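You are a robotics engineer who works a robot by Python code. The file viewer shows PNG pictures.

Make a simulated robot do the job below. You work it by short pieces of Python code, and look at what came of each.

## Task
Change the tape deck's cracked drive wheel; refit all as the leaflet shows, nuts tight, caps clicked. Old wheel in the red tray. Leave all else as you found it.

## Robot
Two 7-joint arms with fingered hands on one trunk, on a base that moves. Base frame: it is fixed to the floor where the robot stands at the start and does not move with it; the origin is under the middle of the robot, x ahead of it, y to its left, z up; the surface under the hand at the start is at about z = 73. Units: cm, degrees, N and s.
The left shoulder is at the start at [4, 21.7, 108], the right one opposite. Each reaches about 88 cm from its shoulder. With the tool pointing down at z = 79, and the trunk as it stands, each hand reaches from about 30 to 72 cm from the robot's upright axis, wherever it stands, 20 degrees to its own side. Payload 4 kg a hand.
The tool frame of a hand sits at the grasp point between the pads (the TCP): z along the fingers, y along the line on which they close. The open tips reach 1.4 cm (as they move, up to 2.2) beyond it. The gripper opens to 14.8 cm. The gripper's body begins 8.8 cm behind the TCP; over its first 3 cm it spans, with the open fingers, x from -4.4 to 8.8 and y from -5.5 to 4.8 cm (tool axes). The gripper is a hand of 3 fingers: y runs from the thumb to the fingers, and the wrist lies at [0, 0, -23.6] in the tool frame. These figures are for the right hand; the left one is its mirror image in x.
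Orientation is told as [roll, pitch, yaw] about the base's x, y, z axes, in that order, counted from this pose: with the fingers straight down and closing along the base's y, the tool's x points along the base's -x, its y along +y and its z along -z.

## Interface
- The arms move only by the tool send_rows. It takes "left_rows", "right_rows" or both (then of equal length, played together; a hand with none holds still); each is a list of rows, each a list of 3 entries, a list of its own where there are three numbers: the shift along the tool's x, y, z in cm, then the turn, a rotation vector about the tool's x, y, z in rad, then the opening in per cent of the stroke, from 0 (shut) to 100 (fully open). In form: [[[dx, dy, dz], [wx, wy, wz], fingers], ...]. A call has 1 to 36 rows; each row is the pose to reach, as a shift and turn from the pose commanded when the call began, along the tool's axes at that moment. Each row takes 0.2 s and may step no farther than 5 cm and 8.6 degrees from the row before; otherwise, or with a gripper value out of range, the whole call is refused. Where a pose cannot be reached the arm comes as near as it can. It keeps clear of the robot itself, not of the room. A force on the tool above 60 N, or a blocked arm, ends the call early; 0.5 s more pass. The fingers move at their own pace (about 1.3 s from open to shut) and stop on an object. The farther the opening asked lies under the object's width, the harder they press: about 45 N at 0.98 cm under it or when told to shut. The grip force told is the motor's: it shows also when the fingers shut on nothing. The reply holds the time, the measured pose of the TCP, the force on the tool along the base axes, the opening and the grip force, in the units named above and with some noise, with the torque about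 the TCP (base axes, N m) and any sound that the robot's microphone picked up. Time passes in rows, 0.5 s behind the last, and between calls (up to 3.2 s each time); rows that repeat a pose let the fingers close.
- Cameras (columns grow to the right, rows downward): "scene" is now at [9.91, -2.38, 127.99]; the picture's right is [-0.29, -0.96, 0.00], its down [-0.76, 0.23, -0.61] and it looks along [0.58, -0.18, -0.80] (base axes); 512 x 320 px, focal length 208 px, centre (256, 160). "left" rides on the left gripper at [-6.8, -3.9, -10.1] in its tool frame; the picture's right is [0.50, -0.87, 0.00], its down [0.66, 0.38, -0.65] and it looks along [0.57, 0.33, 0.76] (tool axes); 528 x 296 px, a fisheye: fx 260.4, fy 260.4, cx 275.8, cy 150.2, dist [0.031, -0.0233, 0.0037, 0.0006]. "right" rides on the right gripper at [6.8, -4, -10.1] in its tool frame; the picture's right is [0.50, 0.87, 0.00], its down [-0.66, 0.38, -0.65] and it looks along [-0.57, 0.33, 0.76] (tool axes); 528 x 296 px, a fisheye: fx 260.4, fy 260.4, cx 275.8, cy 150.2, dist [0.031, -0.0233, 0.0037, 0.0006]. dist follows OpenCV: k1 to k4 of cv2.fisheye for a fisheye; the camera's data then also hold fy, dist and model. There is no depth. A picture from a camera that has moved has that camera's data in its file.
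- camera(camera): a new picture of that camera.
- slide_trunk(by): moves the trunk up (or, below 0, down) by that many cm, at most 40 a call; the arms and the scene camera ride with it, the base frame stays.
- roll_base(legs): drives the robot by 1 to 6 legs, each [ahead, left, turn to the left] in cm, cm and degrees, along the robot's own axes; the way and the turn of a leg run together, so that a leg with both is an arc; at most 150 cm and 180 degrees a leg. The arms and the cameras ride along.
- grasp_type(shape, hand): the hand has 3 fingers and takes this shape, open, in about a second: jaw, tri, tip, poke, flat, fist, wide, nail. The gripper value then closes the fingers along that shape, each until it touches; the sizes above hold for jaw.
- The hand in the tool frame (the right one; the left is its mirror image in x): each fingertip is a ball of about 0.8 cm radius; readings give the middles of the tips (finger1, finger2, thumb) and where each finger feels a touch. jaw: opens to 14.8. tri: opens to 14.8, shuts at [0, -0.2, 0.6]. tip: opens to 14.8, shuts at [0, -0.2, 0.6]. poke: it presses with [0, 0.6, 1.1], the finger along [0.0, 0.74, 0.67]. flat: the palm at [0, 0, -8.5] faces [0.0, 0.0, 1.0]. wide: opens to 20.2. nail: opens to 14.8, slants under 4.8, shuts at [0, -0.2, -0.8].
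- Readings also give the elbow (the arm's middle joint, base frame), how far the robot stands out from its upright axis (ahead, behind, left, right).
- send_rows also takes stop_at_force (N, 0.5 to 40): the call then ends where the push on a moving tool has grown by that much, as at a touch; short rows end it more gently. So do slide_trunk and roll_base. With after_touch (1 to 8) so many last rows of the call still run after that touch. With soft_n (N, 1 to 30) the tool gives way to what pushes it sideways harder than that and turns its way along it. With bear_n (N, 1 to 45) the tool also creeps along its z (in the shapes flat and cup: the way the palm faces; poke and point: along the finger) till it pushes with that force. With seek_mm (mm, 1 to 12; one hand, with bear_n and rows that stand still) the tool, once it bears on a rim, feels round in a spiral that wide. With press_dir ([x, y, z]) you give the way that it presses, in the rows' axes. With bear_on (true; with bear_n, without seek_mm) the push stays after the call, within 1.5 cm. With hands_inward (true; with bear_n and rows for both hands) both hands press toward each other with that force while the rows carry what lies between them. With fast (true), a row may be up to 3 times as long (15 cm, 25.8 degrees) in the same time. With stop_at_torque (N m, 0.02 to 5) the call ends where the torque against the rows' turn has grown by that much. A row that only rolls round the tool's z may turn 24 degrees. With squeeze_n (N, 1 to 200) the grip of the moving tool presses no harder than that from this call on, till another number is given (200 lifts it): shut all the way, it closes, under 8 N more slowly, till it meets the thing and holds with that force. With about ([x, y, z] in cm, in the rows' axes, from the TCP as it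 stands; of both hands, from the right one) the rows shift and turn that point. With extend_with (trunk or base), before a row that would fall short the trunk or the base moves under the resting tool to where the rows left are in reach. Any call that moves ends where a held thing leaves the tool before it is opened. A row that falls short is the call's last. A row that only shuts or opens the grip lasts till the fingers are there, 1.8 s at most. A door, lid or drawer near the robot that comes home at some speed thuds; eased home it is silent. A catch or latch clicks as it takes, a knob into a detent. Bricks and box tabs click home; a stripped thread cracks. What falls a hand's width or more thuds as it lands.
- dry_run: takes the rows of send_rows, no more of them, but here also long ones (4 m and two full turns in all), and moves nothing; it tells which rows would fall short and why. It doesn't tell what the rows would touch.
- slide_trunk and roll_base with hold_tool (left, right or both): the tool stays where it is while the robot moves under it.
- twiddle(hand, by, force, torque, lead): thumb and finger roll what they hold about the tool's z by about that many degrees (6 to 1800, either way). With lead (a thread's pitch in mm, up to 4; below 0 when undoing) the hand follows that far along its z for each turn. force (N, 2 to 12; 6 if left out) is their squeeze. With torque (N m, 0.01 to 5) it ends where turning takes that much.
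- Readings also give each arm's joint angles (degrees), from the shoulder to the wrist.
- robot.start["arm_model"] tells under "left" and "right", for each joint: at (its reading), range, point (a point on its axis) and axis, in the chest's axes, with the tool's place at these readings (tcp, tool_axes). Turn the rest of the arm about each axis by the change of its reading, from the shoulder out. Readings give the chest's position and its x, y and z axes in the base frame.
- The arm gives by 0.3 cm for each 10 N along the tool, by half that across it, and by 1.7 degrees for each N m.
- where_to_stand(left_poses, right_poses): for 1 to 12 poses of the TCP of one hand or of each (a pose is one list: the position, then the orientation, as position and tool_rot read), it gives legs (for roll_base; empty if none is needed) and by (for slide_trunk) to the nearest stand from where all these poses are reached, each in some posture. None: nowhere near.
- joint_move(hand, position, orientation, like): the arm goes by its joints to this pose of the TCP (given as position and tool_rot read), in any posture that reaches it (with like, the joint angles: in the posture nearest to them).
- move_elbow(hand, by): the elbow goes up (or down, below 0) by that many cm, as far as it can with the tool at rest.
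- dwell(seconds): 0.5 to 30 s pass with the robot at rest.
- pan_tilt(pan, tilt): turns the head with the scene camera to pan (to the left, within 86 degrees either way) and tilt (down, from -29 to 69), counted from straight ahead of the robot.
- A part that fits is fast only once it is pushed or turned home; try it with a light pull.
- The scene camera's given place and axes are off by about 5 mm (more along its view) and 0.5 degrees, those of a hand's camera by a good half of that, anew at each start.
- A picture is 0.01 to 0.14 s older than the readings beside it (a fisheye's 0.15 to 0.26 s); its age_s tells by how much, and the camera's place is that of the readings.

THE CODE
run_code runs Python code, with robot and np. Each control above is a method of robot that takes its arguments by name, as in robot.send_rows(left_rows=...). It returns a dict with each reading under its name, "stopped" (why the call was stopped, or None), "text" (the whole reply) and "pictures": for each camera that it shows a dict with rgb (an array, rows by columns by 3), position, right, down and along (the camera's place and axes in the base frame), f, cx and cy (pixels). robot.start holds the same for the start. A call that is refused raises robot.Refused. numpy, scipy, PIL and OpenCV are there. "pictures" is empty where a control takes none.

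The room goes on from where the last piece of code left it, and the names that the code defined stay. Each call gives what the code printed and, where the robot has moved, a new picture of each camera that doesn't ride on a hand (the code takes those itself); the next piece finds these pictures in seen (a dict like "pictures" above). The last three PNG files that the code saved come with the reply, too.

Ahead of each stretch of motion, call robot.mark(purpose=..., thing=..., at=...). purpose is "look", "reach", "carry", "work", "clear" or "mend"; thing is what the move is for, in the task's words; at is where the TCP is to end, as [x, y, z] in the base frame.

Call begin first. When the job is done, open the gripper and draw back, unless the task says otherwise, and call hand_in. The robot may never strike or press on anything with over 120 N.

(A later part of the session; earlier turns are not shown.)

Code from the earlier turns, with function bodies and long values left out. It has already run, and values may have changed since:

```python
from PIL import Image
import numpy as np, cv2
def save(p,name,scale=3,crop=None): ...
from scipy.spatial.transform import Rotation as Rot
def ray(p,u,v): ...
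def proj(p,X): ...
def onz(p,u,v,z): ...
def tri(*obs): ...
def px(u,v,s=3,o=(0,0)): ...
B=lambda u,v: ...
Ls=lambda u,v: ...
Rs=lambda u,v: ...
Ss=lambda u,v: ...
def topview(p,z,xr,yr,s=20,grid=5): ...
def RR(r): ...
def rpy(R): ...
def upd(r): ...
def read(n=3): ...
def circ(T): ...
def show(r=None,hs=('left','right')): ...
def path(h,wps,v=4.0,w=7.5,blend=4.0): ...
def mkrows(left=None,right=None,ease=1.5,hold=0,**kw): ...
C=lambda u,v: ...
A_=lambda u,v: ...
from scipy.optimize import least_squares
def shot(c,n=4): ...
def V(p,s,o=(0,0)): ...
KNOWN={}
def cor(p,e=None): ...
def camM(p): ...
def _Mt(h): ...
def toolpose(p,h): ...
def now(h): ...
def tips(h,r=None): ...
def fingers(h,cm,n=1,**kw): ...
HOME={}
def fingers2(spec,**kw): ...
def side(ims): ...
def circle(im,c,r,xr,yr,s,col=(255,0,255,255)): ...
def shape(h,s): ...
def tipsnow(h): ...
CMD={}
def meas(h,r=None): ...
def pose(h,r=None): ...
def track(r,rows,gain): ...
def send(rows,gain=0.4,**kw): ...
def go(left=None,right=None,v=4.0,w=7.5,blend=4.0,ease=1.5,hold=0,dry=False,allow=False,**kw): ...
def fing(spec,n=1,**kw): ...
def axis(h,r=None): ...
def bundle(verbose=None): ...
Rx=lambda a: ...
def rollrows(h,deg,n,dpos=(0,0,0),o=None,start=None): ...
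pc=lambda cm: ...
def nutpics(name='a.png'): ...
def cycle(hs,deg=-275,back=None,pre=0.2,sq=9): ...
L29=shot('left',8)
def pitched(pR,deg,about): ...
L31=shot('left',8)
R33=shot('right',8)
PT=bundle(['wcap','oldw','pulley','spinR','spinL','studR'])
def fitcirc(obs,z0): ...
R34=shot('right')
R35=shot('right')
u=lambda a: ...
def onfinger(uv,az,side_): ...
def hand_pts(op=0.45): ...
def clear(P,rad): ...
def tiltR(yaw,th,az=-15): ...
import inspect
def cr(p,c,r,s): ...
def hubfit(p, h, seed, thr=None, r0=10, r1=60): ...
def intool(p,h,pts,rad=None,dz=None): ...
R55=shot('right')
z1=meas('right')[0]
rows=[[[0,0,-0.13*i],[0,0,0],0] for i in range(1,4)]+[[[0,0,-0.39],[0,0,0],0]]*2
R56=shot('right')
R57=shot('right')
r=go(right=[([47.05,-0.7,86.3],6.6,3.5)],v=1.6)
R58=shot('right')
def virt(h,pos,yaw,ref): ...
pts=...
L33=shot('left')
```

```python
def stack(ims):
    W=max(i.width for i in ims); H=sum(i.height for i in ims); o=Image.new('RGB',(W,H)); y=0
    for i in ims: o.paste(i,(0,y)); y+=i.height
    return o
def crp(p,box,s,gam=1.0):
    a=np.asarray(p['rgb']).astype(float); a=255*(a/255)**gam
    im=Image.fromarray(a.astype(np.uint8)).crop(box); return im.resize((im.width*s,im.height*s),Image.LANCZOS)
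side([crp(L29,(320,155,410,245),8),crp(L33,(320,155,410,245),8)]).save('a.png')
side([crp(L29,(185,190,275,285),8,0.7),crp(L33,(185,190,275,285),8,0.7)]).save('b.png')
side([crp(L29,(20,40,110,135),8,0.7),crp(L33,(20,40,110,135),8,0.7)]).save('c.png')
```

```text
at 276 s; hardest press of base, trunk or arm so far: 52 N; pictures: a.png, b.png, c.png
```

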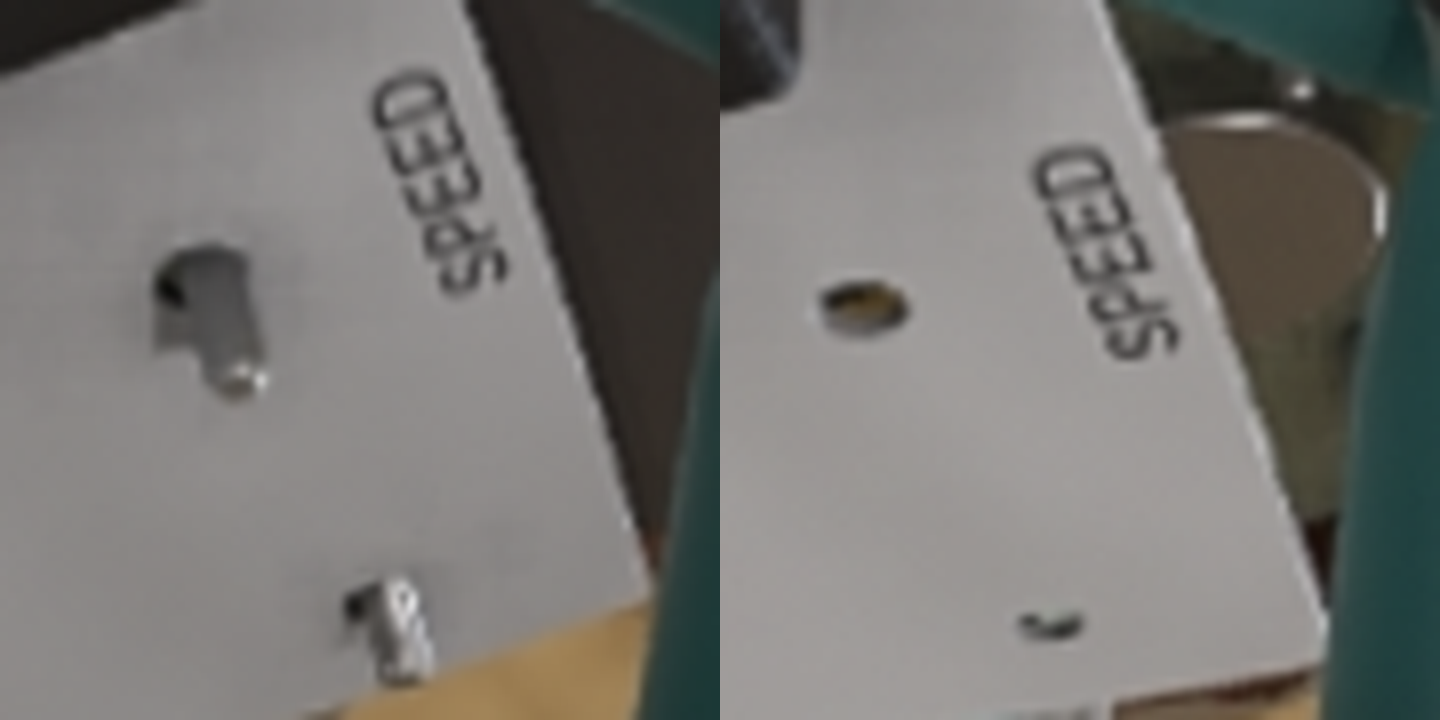

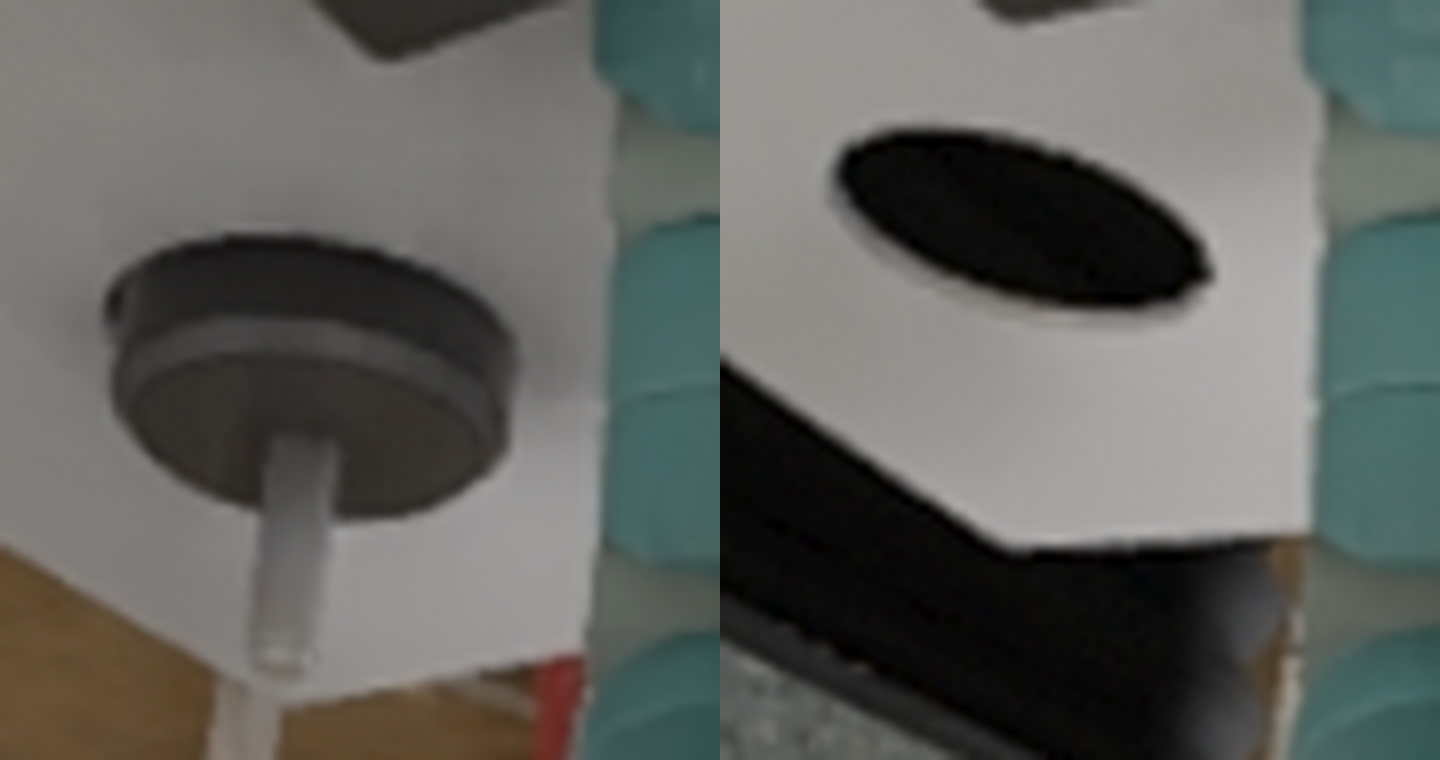

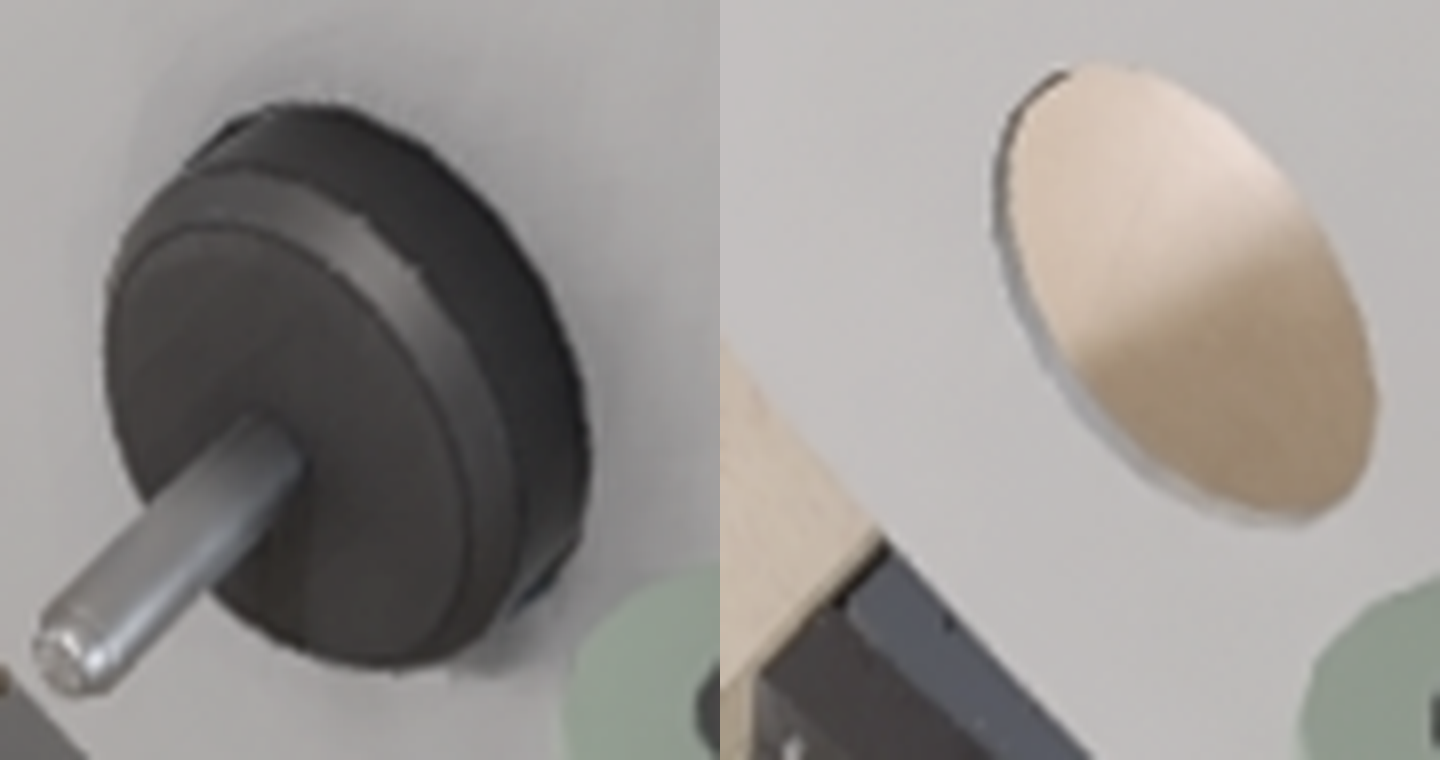

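```python
ZP=83.0
A=(320,155);B=(185,190);C=(20,40)
pairs=[(px(408,97,8,A),px(353,170,8,A),ZP),(px(473,272,8,A),px(422,340,8,A),ZP),(px(200,278,8,A),px(144,309,8,A),ZP),(px(375,607,8,A),px(331,627,8,A),ZP),
 (px(652,595,8,A),px(615,658,8,A),ZP),(px(255,708,8,B),px(288,550,8,B),ZP),
 (px(927,238),px(857,288),85.7),(px(1044,452),px(990,492),85.7),(px(541,435),px(514,432),85.7),(px(385,62,8,B),px(295,23,8,B),85.7),(px(915,170),px(872,197),ZP)]
c29=cor(L29); c33=cor(L33)
X0=np.array([onz(c29,*a,z) for a,b,z in pairs]); U=np.array([b for a,b,z in pairs])
def cfit(P,r=None):
    s=least_squares(lambda x:np.linalg.norm(P[:,:2]-x[:2],axis=1)-(x[2] if r is None else r),np.r_[P[:,:2].mean(0),2.5]); return s.x,np.abs(s.fun).max()
hr=np.array([onz(c29,*px(a,b,8,B),ZP) for a,b in [(105,310),(140,265),(280,233),(420,268),(500,325),(520,370)]])
hl=np.array([onz(c29,*px(a,b,8,C),ZP) for a,b in [(190,160),(240,117),(310,102),(420,140),(510,240),(575,375),(592,470),(560,575),(515,618)]])
print(cfit(hr),cfit(hl)); print(X0.round(2))
cl=cfit(hl)[0]; crr=cfit(hr,cl[2])[0]; crr[2]=cl[2]
eR=[px(a,b,8,B) for a,b in [(110,180),(140,145),(220,127),(350,158),(450,215),(493,275),(400,324),(250,297)]]
eL=[px(a,b,8,C) for a,b in [(272,200),(300,105),(380,62),(470,90),(570,180),(640,320),(658,410),(635,490),(570,530),(450,495),(330,365)]]
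M0=np.array([50,-1,83.])
def platefit(cam,x0):
    def res(x):
        Q=Rot.from_rotvec(x[3:]); out=(proj(cam,Q.apply(X0-M0)+M0+x[:3])-U).ravel().tolist()
        for c,E in ((crr,eR),(cl,eL)):
            for e in E:
                o,d=ray(cam,*e); o=Q.inv().apply(o-M0-x[:3])+M0; d=Q.inv().apply(d); Y=o+d*(ZP-o[2])/d[2]
                out.append(8*(np.linalg.norm(Y[:2]-c[:2])-c[2]))
        return out
    s=least_squares(res,x0,loss='soft_l1',f_scale=0.5); return s
s=platefit(c33,[0,28,13,0,0,0]); print(s.x[:3].round(2),np.degrees(s.x[3:]).round(2),np.round(s.fun,1))
P33,Rr33=toolpose(L33,'left'); Q=Rot.from_rotvec(s.x[3:])
SEAT=(Q.inv().apply(P33-M0-s.x[:3])+M0,Q.inv()*Rr33); print('seat pose',SEAT[0].round(2),rpy(SEAT[1]).round(2))
print(HOME['plate_up'][0],rpy(HOME['plate_up'][1]),toolpose(L31,'left')[0],rpy(toolpose(L31,'left')[1]),toolpose(L29,'left')[0],rpy(toolpose(L29,'left')[1]))
print(CMD['left'][0],rpy(CMD['left'][1]),P33,rpy(Rr33))
```

```text
(array([45.10793825, -9.22229584,  2.3293912 ]), np.float64(0.04781229795251374)) (array([46.2258509 ,  7.98544796,  2.38845504]), np.float64(0.04205747475325783))
[[ 58.92  -8.35  83.  ]
 [ 58.71 -10.98  83.  ]
 [ 56.49  -9.46  83.  ]
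 [ 55.99 -16.25  83.  ]
 [ 58.93 -18.52  83.  ]
 [ 36.63 -17.16  83.  ]
 [ 58.74   0.72  85.7 ]
 [ 58.55  -3.56  85.7 ]
 [ 52.01   1.19  85.7 ]
 [ 51.67  -3.25  85.7 ]
 [ 58.81   0.61  83.  ]]
[-1.85 28.83 12.85] [ 0.01 -1.14 -0.13] [ 0.2 -0.1  0.4 -0.1 -0.2  0.4 -0.2  0.6  0.3 -0.1 -3.1 -1.4 -0.3 -0.3
 -0.9  0.4  0.3 -0.9  0.1 -0.2  3.6  0.1 -0.2 -0.8 -0.5 -1.3 -1.3 -0.4
 -1.5 -1.8  0.1 -0.1  0.3  0.3  0.3 -0.3 -0.1 -0.3 -0.1 -0.1 -0.7]
seat pose [56.76 -1.29 85.02] [ 9.28 -0.   86.83]
[56.05889481 -1.31851977 86.61466848] [ 7.85360815e+00 -1.93589542e-02  8.67247800e+01] [56.15776799 -1.24640984 86.638336  ] [ 7.72299415e+00 -4.01597066e-02  8.66825119e+01] [55.82505656 -1.25514638 85.08269329] [-3.38994087e-01  4.99254299e-02  8.68529890e+01]
[54.99975099 27.50021808 98.00054031] [ 7.85360815e+00 -1.93589542e-02  8.67247800e+01] [54.86119492 27.52193125 98.01248531] [ 8.14194893e+00 -8.02829702e-02  8.67056635e+01]
at 276 s; hardest press of base, trunk or arm so far: 52 N; pictures: none, as the robot has not moved
```

```python
robot.mark(purpose='reach',thing='right nut',at=[58.8,-29,88])
r=go(right=[([47.5,-2,91.5],10,3.5),([56,-22,91.5],65,3.5),([58.8,-29,88],82,3.5)],v=3.8)
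RS=RR([9.2,0,86.85])
robot.mark(purpose='carry',thing='top plate',at=[56.85,-1.3,85.0])
r=go(left=[([56.5,4,96],RS,0),([56.85,-1.3,93.5],RS,0,2.0),([56.85,-1.3,91],RS,0,1.2)],v=2.6,blend=4,ease=3,hold=2)
L34=shot('left'); R59=shot('right'); save(L34,'a.png',3); save(R59,'b.png',3)
```

```text
t 279.2 stopped: None
  right [58.76, -29.28, 88.0] [-0.1, -0.4, 81.8] F [-0.4, -0.4, -0.1] M [0.0, 0.01, 0.0] w 3.56 g 0.0 tips [[2.24, 1.21, 0.62], [-2.23, 1.18, 0.63], [0.02, -2.47, 0.68]]
  | left_touch: [[-2.32, 1.41, 0.46], [2.29, 1.58, 0.53], [-0.03, -2.09, 0.5]]
  | right joints allow a turn about the tool's z of: [180.0, -180.0]
  | hardest press of base, trunk or arm so far: 52 N
t 284.1 stopped: None
  left [56.73, -1.37, 90.96] [9.4, -0.4, 86.4] F [0.3, -0.3, -5.8] M [-0.05, -0.31, 0.0] w 4.56 g 35.1 tips [[-2.78, 1.47, 0.47], [2.67, 1.49, 0.49], [0.02, -2.59, 0.43]]
  | left_mean force: [-0.04, 0.0, -5.65]
  | left_touch: [[-2.24, 1.54, 0.53], [2.29, 1.58, 0.48], [-0.02, -2.1, 0.46]]
  | right_mean force: [0.09, 0.12, -0.36]
  | left joints allow a turn about the tool's z of: [180.0, -160.0]
  | hardest press of base, trunk or arm so far: 52 N
at 284 s; hardest press of base, trunk or arm so far: 52 N; pictures: scene, a.png, b.png
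```

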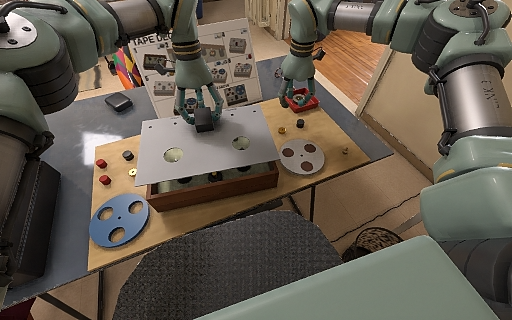

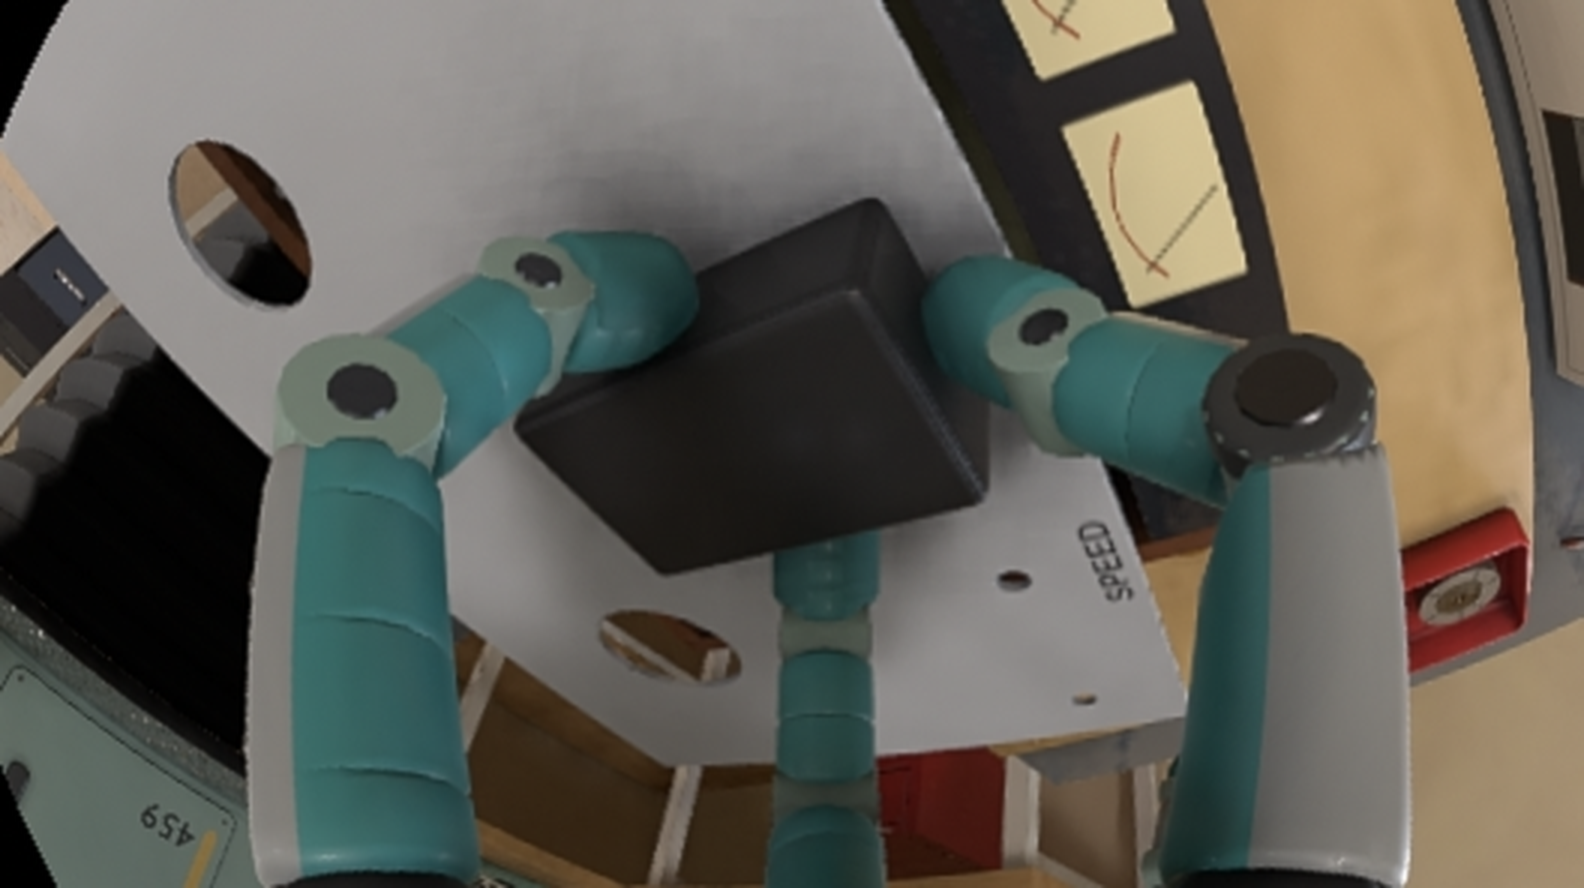

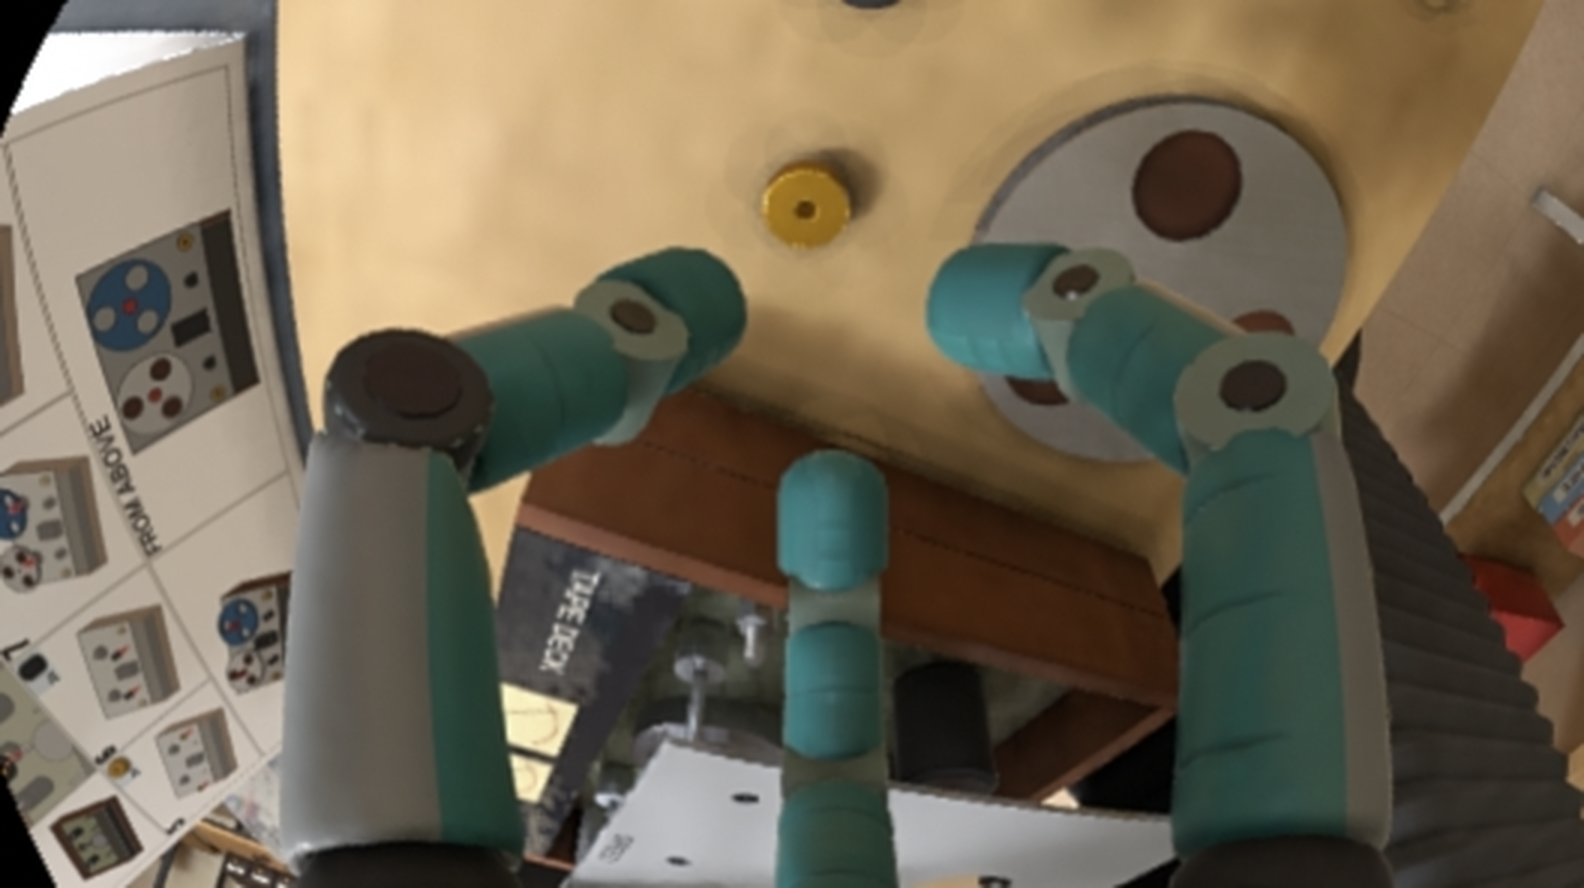

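```python
side([crp(L34,(320,155,410,245),8),crp(L34,(185,190,275,285),8,0.7)]).save('a.png')
side([crp(L34,(20,40,110,135),8,0.7),crp(R59,(185,196,275,296),8,0.8)]).save('b.png')
S14=shot('scene'); save(S14,'c.png',9,(125,95,295,215))
```

```text
at 284 s; hardest press of base, trunk or arm so far: 52 N; pictures: a.png, b.png, c.png
```

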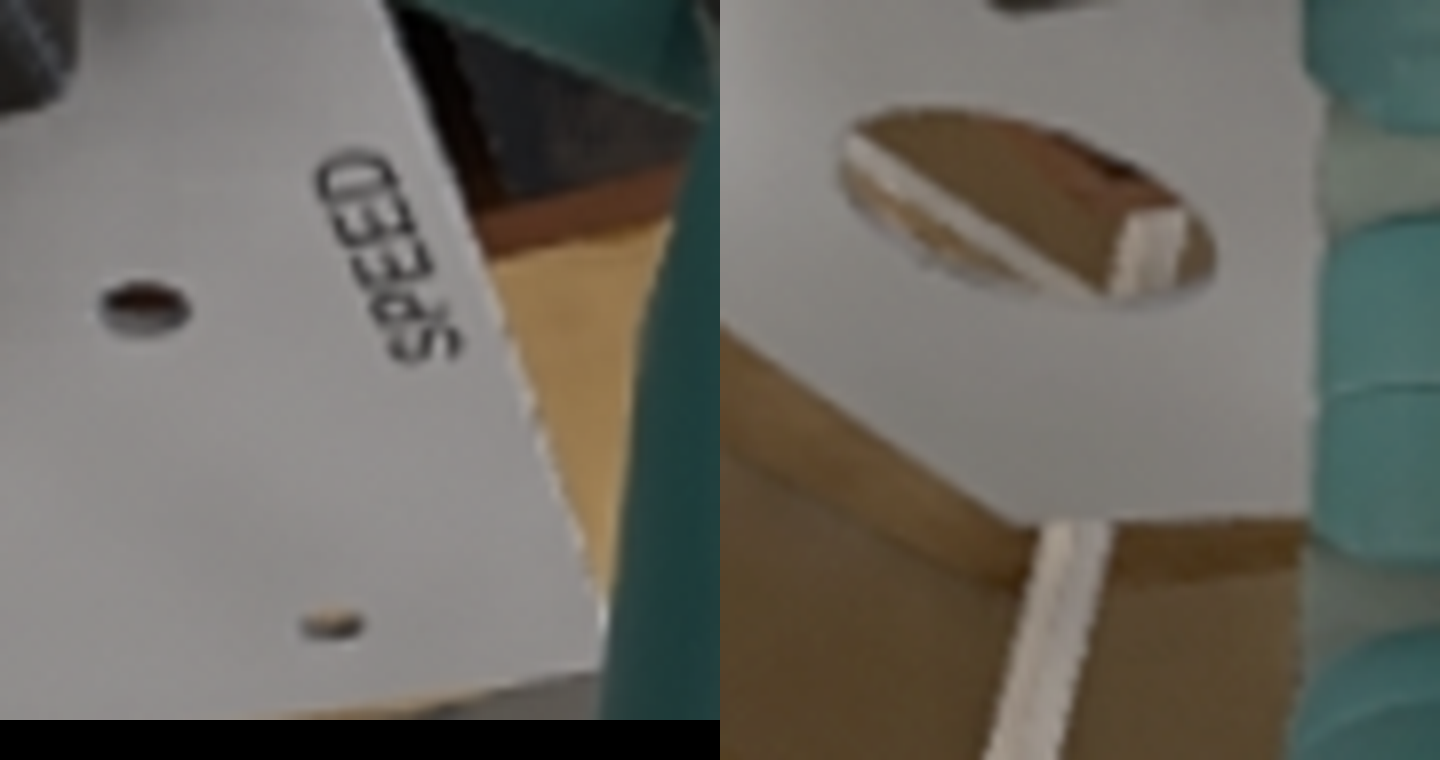

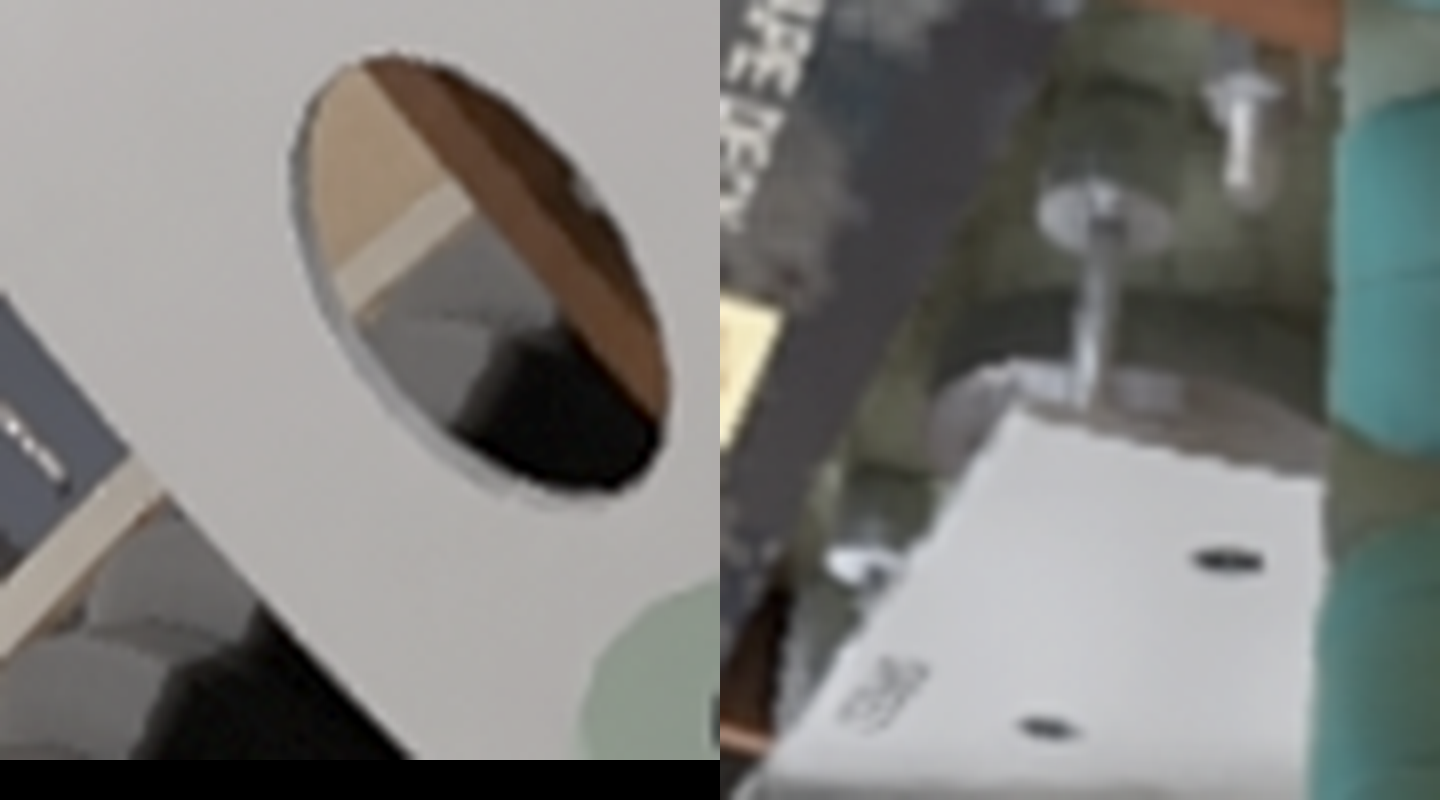

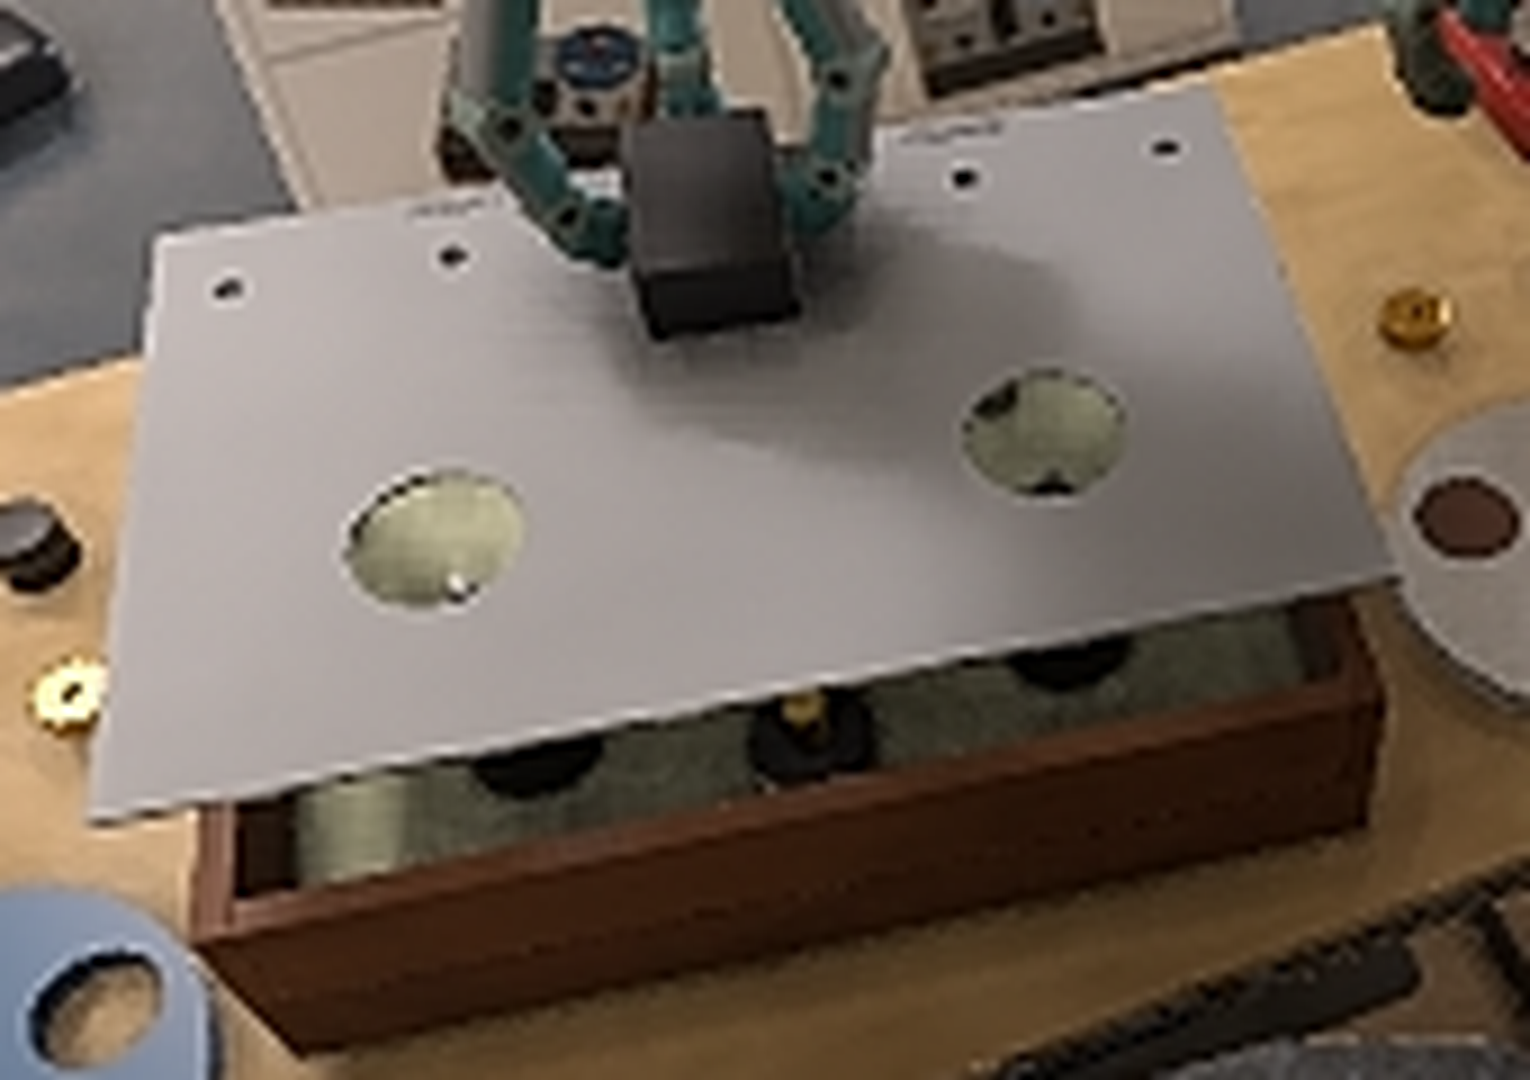

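```python
X0[5]=[37.45,-17.1,83.0]
U=np.array([px(353,175,8,A),px(423,344,8,A),px(145,309,8,A),px(331,625,8,A),px(617,662,8,A),px(300,523,8,B),px(854,291),px(988,493),px(514,429),px(295,14,8,B),px(872,198)])
eR=[px(a,b,8,B) for a,b in [(116,160),(140,122),(220,107),(350,138),(450,200),(498,258),(400,312),(250,280)]]
eL=[px(a,b,8,C) for a,b in [(288,175),(315,90),(390,53),(480,80),(580,170),(650,305),(673,400),(650,475),(585,510),(465,475),(345,345)]]
c34=cor(L34)
s=platefit(c34,[0,0,6,0,0,0]); print(s.x[:3].round(2),np.degrees(s.x[3:]).round(2),np.round(s.fun,1))
P34,Rr34=toolpose(L34,'left'); Q=Rot.from_rotvec(s.x[3:])
SEAT=(Q.inv().apply(P34-M0-s.x[:3])+M0,Q.inv()*Rr34); print('seat pose',SEAT[0].round(2),rpy(SEAT[1]).round(2),'now',P34.round(2),rpy(Rr34).round(2))
T=lambda X:Q.apply(np.array(X)-M0)+M0+s.x[:3]
feat={'studR':[56.1,-15.98,83],'knobR':[56.49,-9.40,83],'knobL':[57.6,6.56,83],'studL':[58.0,13.17,83],'hubR':[45.33,-9.15,83],'hubL':[46.46,7.81,83],'pNL':[39.75,16.7,83],'pNR':[37.56,-17.1,83],'pFL':[61.17,15.23,83],'pFR':[58.97,-18.38,83]}
sp={'studR':(1165,147),'knobR':(964,178),'knobL':(453,256),'studL':(229,289),'hubR':(1045,433),'hubL':(436,538),'pNL':(88,820),'pNR':(1402,572),'pFL':(158,238),'pFR':(1217,85)}
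for k,X in feat.items():
    Y=T(np.array(X)+[-0.1,0,0]); print(k,Y.round(2),'scene',(onz(cor(S14),*px(*sp[k],9,(125,95)),Y[2])-Y).round(2))
for k,uv in (('studR',(508,560)),('knobR',(328,728)),('pFR',(295,412))):
    o,d=ray(cor(R59),*px(*uv,8,(185,196))); Y=T(np.array(feat[k])+[-0.1,0,0]); print(k,'right cam: miss',(o+d*((Y-o)@d)-Y).round(2), tri((cor(R59),)+px(*uv,8,(185,196)),(c34,)+tuple(U[{'studR':3,'knobR':2,'pFR':4}[k]]),(cor(S14),)+px(*sp[k],9,(125,95))))
o,d=ray(cor(R59),*px(528,197,8,(185,196))); Y=np.array([56.1,-15.98,84.06]); print('stud tip miss',(o+d*((Y-o)@d)-Y).round(2))
```

```text
[-0.1  -0.05  5.78] [ 0.39 -1.1  -0.38] [ 0.3 -0.1  0.3 -0.2 -0.3  0.3 -0.3  0.7 -0.  -0.2  0.  -1.2 -0.3 -0.2
 -1.1  0.9  0.5 -0.9 -0.1 -0.3  3.7  0.1 -0.2 -0.1 -0.1 -0.8 -1.7 -0.2
 -0.4 -0.8  0.  -0.1 -0.   0.  -0.  -0.4  0.1 -0.1 -0.3 -0.3 -0.8]
seat pose [56.79 -1.3  85.02] [1.045e+01 8.000e-02 8.689e+01] now [56.64 -1.41 90.93] [ 9.38 -0.37 86.52]
studR [ 55.8  -16.07  88.8 ] scene [0.44 0.06 0.  ]
knobR [56.23 -9.49 88.85] scene [0.46 0.11 0.  ]
knobL [57.44  6.46 88.98] scene [0.38 0.11 0.  ]
studL [57.89 13.07 89.03] scene [0.46 0.13 0.  ]
hubR [45.07 -9.17 88.64] scene [0.39 0.06 0.  ]
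hubL [46.31  7.78 88.77] scene [0.37 0.1  0.  ]
pNL [39.66 16.72 88.71] scene [0.52 0.02 0.  ]
pNR [ 37.25 -17.07  88.43] scene [ 0.53 -0.06  0.  ]
pFL [61.07 15.1  89.11] scene [0.24 0.18 0.  ]
pFR [ 58.65 -18.49  88.83] scene [ 0.06 -0.11  0.  ]
studR right cam: miss [0.29 0.11 0.07] (array([ 56.03, -15.95,  88.92]), [0.08, 0.09, 0.04])
knobR right cam: miss [0.36 0.09 0.07] (array([56.52, -9.36, 88.96]), [0.08, 0.08, 0.03])
pFR right cam: miss [0.31 0.06 0.02] (array([ 58.81, -18.56,  88.86]), [0.17, 0.1, 0.1])
stud tip miss [0.04 0.04 0.05]
at 284 s; hardest press of base, trunk or arm so far: 52 N; pictures: none, as the robot has not moved
```

```python
print(CMD['left'][0],rpy(CMD['left'][1]),meas('left')[0],rpy(meas('left')[1]))
CMD['left']=meas('left')
RS=RR([10.5,0.0,86.85])
r=go(left=[([56.70,-1.35,89.5],RS,0),([56.70,-1.35,87.5],RS,0)],v=0.7,blend=0.5,hold=2,stop_at_force=3)
L35=shot('left'); R60=shot('right'); save(L35,'a.png',3); save(R60,'b.png',8,(185,186,365,296)); print(meas('left')[0],rpy(meas('left')[1]))
```

```text
[56.84986093 -1.30016118 91.0000634 ] [9.20003850e+00 1.12573147e-04 8.68499419e+01] [56.6845911  -1.38968699 90.9431683 ] [ 9.39023303 -0.38532914 86.45889823]
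t 286.2 stopped: None
  left [56.75, -1.18, 87.5] [10.5, 0.1, 86.8] F [0.4, -1.2, -6.0] M [-0.02, -0.3, 0.03] w 4.56 g 35.3 tips [[-2.78, 1.47, 0.47], [2.67, 1.49, 0.49], [0.02, -2.59, 0.43]]
  | left_mean force: [-0.22, 0.33, -5.84]
  | left_touch: [[-2.31, 1.52, 0.48], [2.41, 1.55, 0.48], [0.01, -2.07, 0.58]]
  | right_mean force: [-0.26, 0.54, 0.2]
  | left joints allow a turn about the tool's z of: [180.0, -160.0]
  | hardest press of base, trunk or arm so far: 52 N
[56.74972414 -1.20149101 87.46353954] [10.48703625  0.0904748  86.84906928]
at 286 s; hardest press of base, trunk or arm so far: 52 N; pictures: scene, a.png, b.png
```

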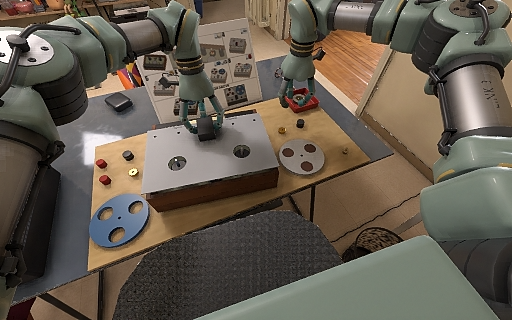

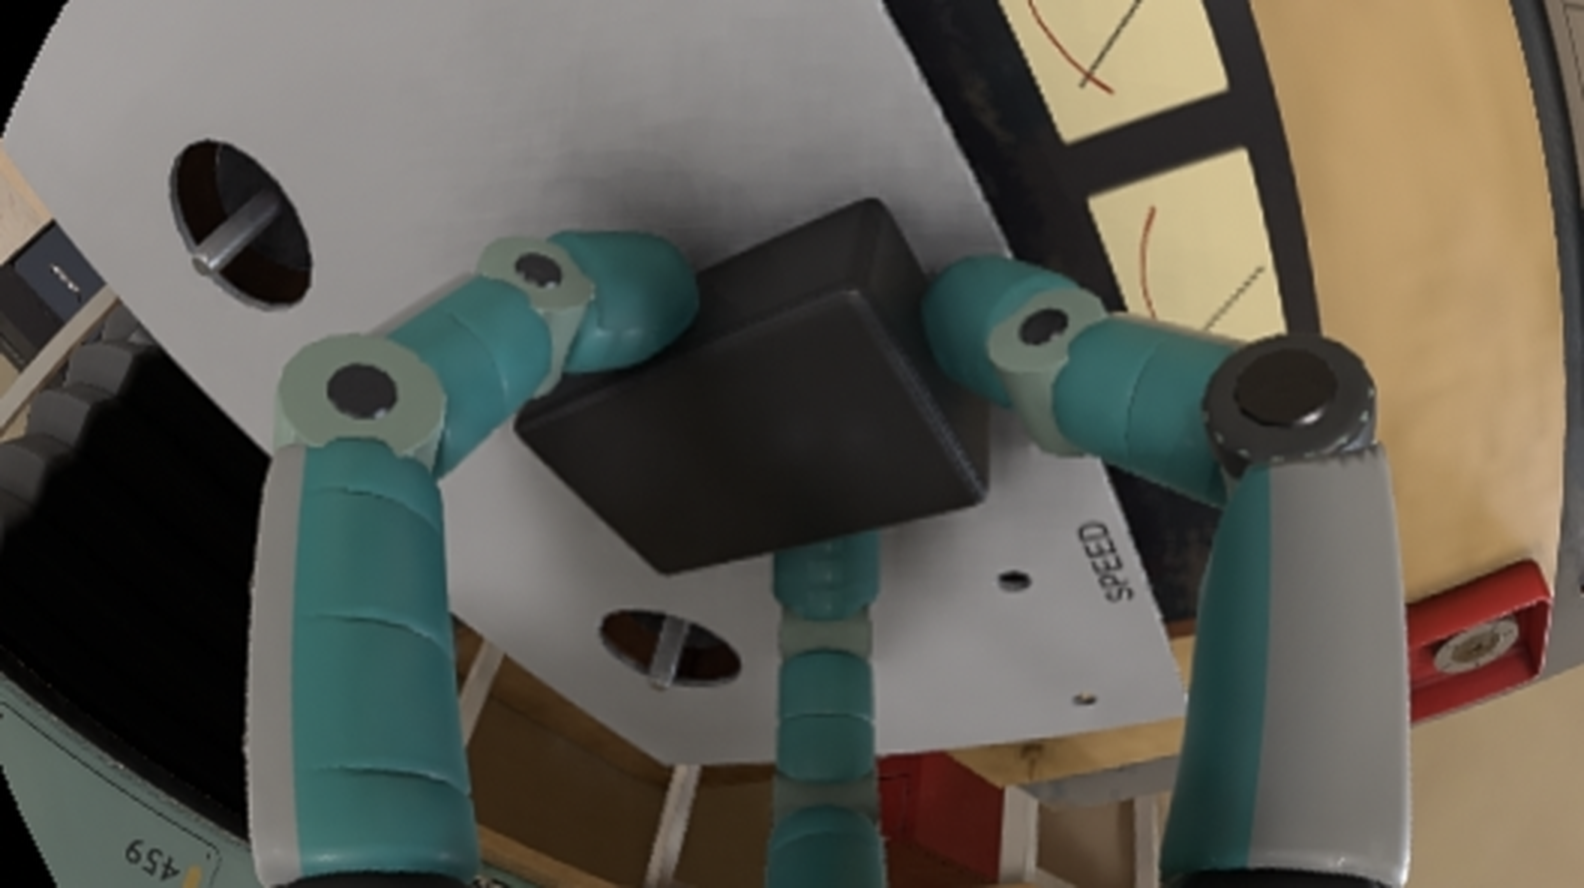

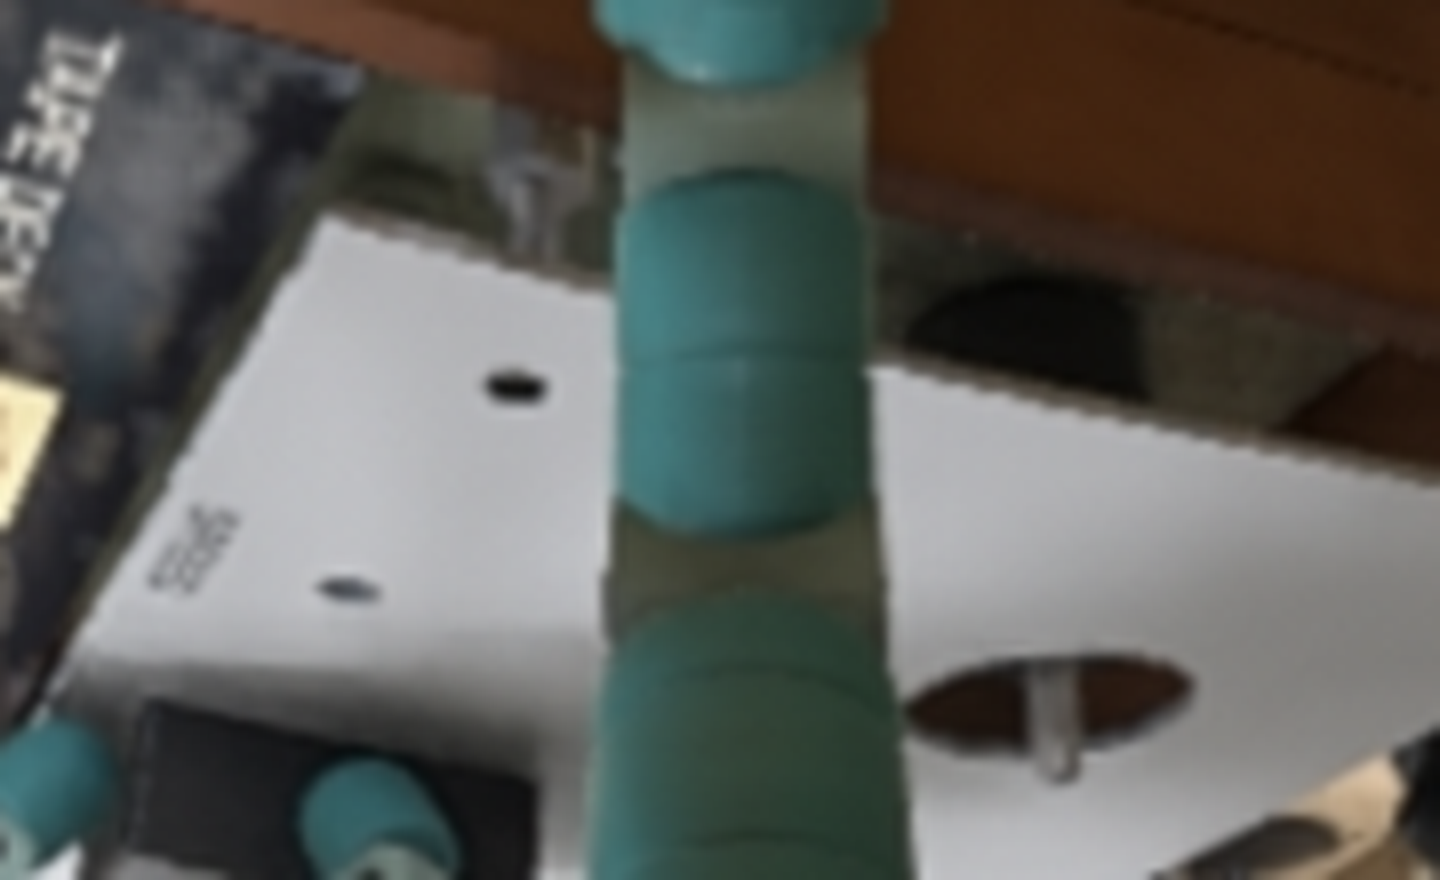

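```python
side([crp(L35,(20,40,110,135),8,0.6),crp(L35,(185,190,275,285),8,0.6)]).save('a.png')
S15=shot('scene'); save(S15,'b.png',9,(125,95,295,215))
cr60=cor(R60); O=(185,186)
for z in (85.35,85.5):
    print(z,'stud hole',onz(cr60,*px(516,386,8,O),z).round(2),'knob hole',onz(cr60,*px(347,589,8,O),z).round(2))
    P=np.array([onz(cr60,*px(a,b,8,O),z) for a,b in [(906,718),(950,680),(1040,657),(1130,655),(1195,685),(1150,730),(1060,757),(960,755)]]); print(cfit(P))
print('stud tip',onz(cor(R59),*px(528,197,8,(185,196)),84.06).round(2),'spindle tip',onz(cr60,*px(1060,772,8,O),86.85).round(2))
print(tri((cr60,)+px(516,386,8,O),(cor(L35),)+px(1085,699)),tri((cr60,)+px(347,589,8,O),(cor(L35),)+px(1014,580)),tri((cr60,)+px(1060,772,8,O),(cor(L35),)+px(659,684)))
```

```text
85.35 stud hole [ 56.05 -15.43  85.35] knob hole [56.53 -8.75 85.35]
(array([44.94668437, -8.35939471,  2.32487863]), np.float64(0.1212778397137364))
85.5 stud hole [ 56.12 -15.68  85.5 ] knob hole [56.59 -9.08 85.5 ]
(array([45.14635199, -8.69354558,  2.29726661]), np.float64(0.11983745203357188))
stud tip [ 56.12 -15.87  84.06] spindle tip [45.46 -9.36 86.85]
(array([ 56.14, -15.76,  85.55]), [0.0, 0.0]) (array([56.59, -9.14, 85.54]), [0.02, 0.02]) (array([45.24, -9.01, 86.72]), [0.01, 0.01])
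at 286 s; hardest press of base, trunk or arm so far: 52 N; pictures: a.png, b.png
```

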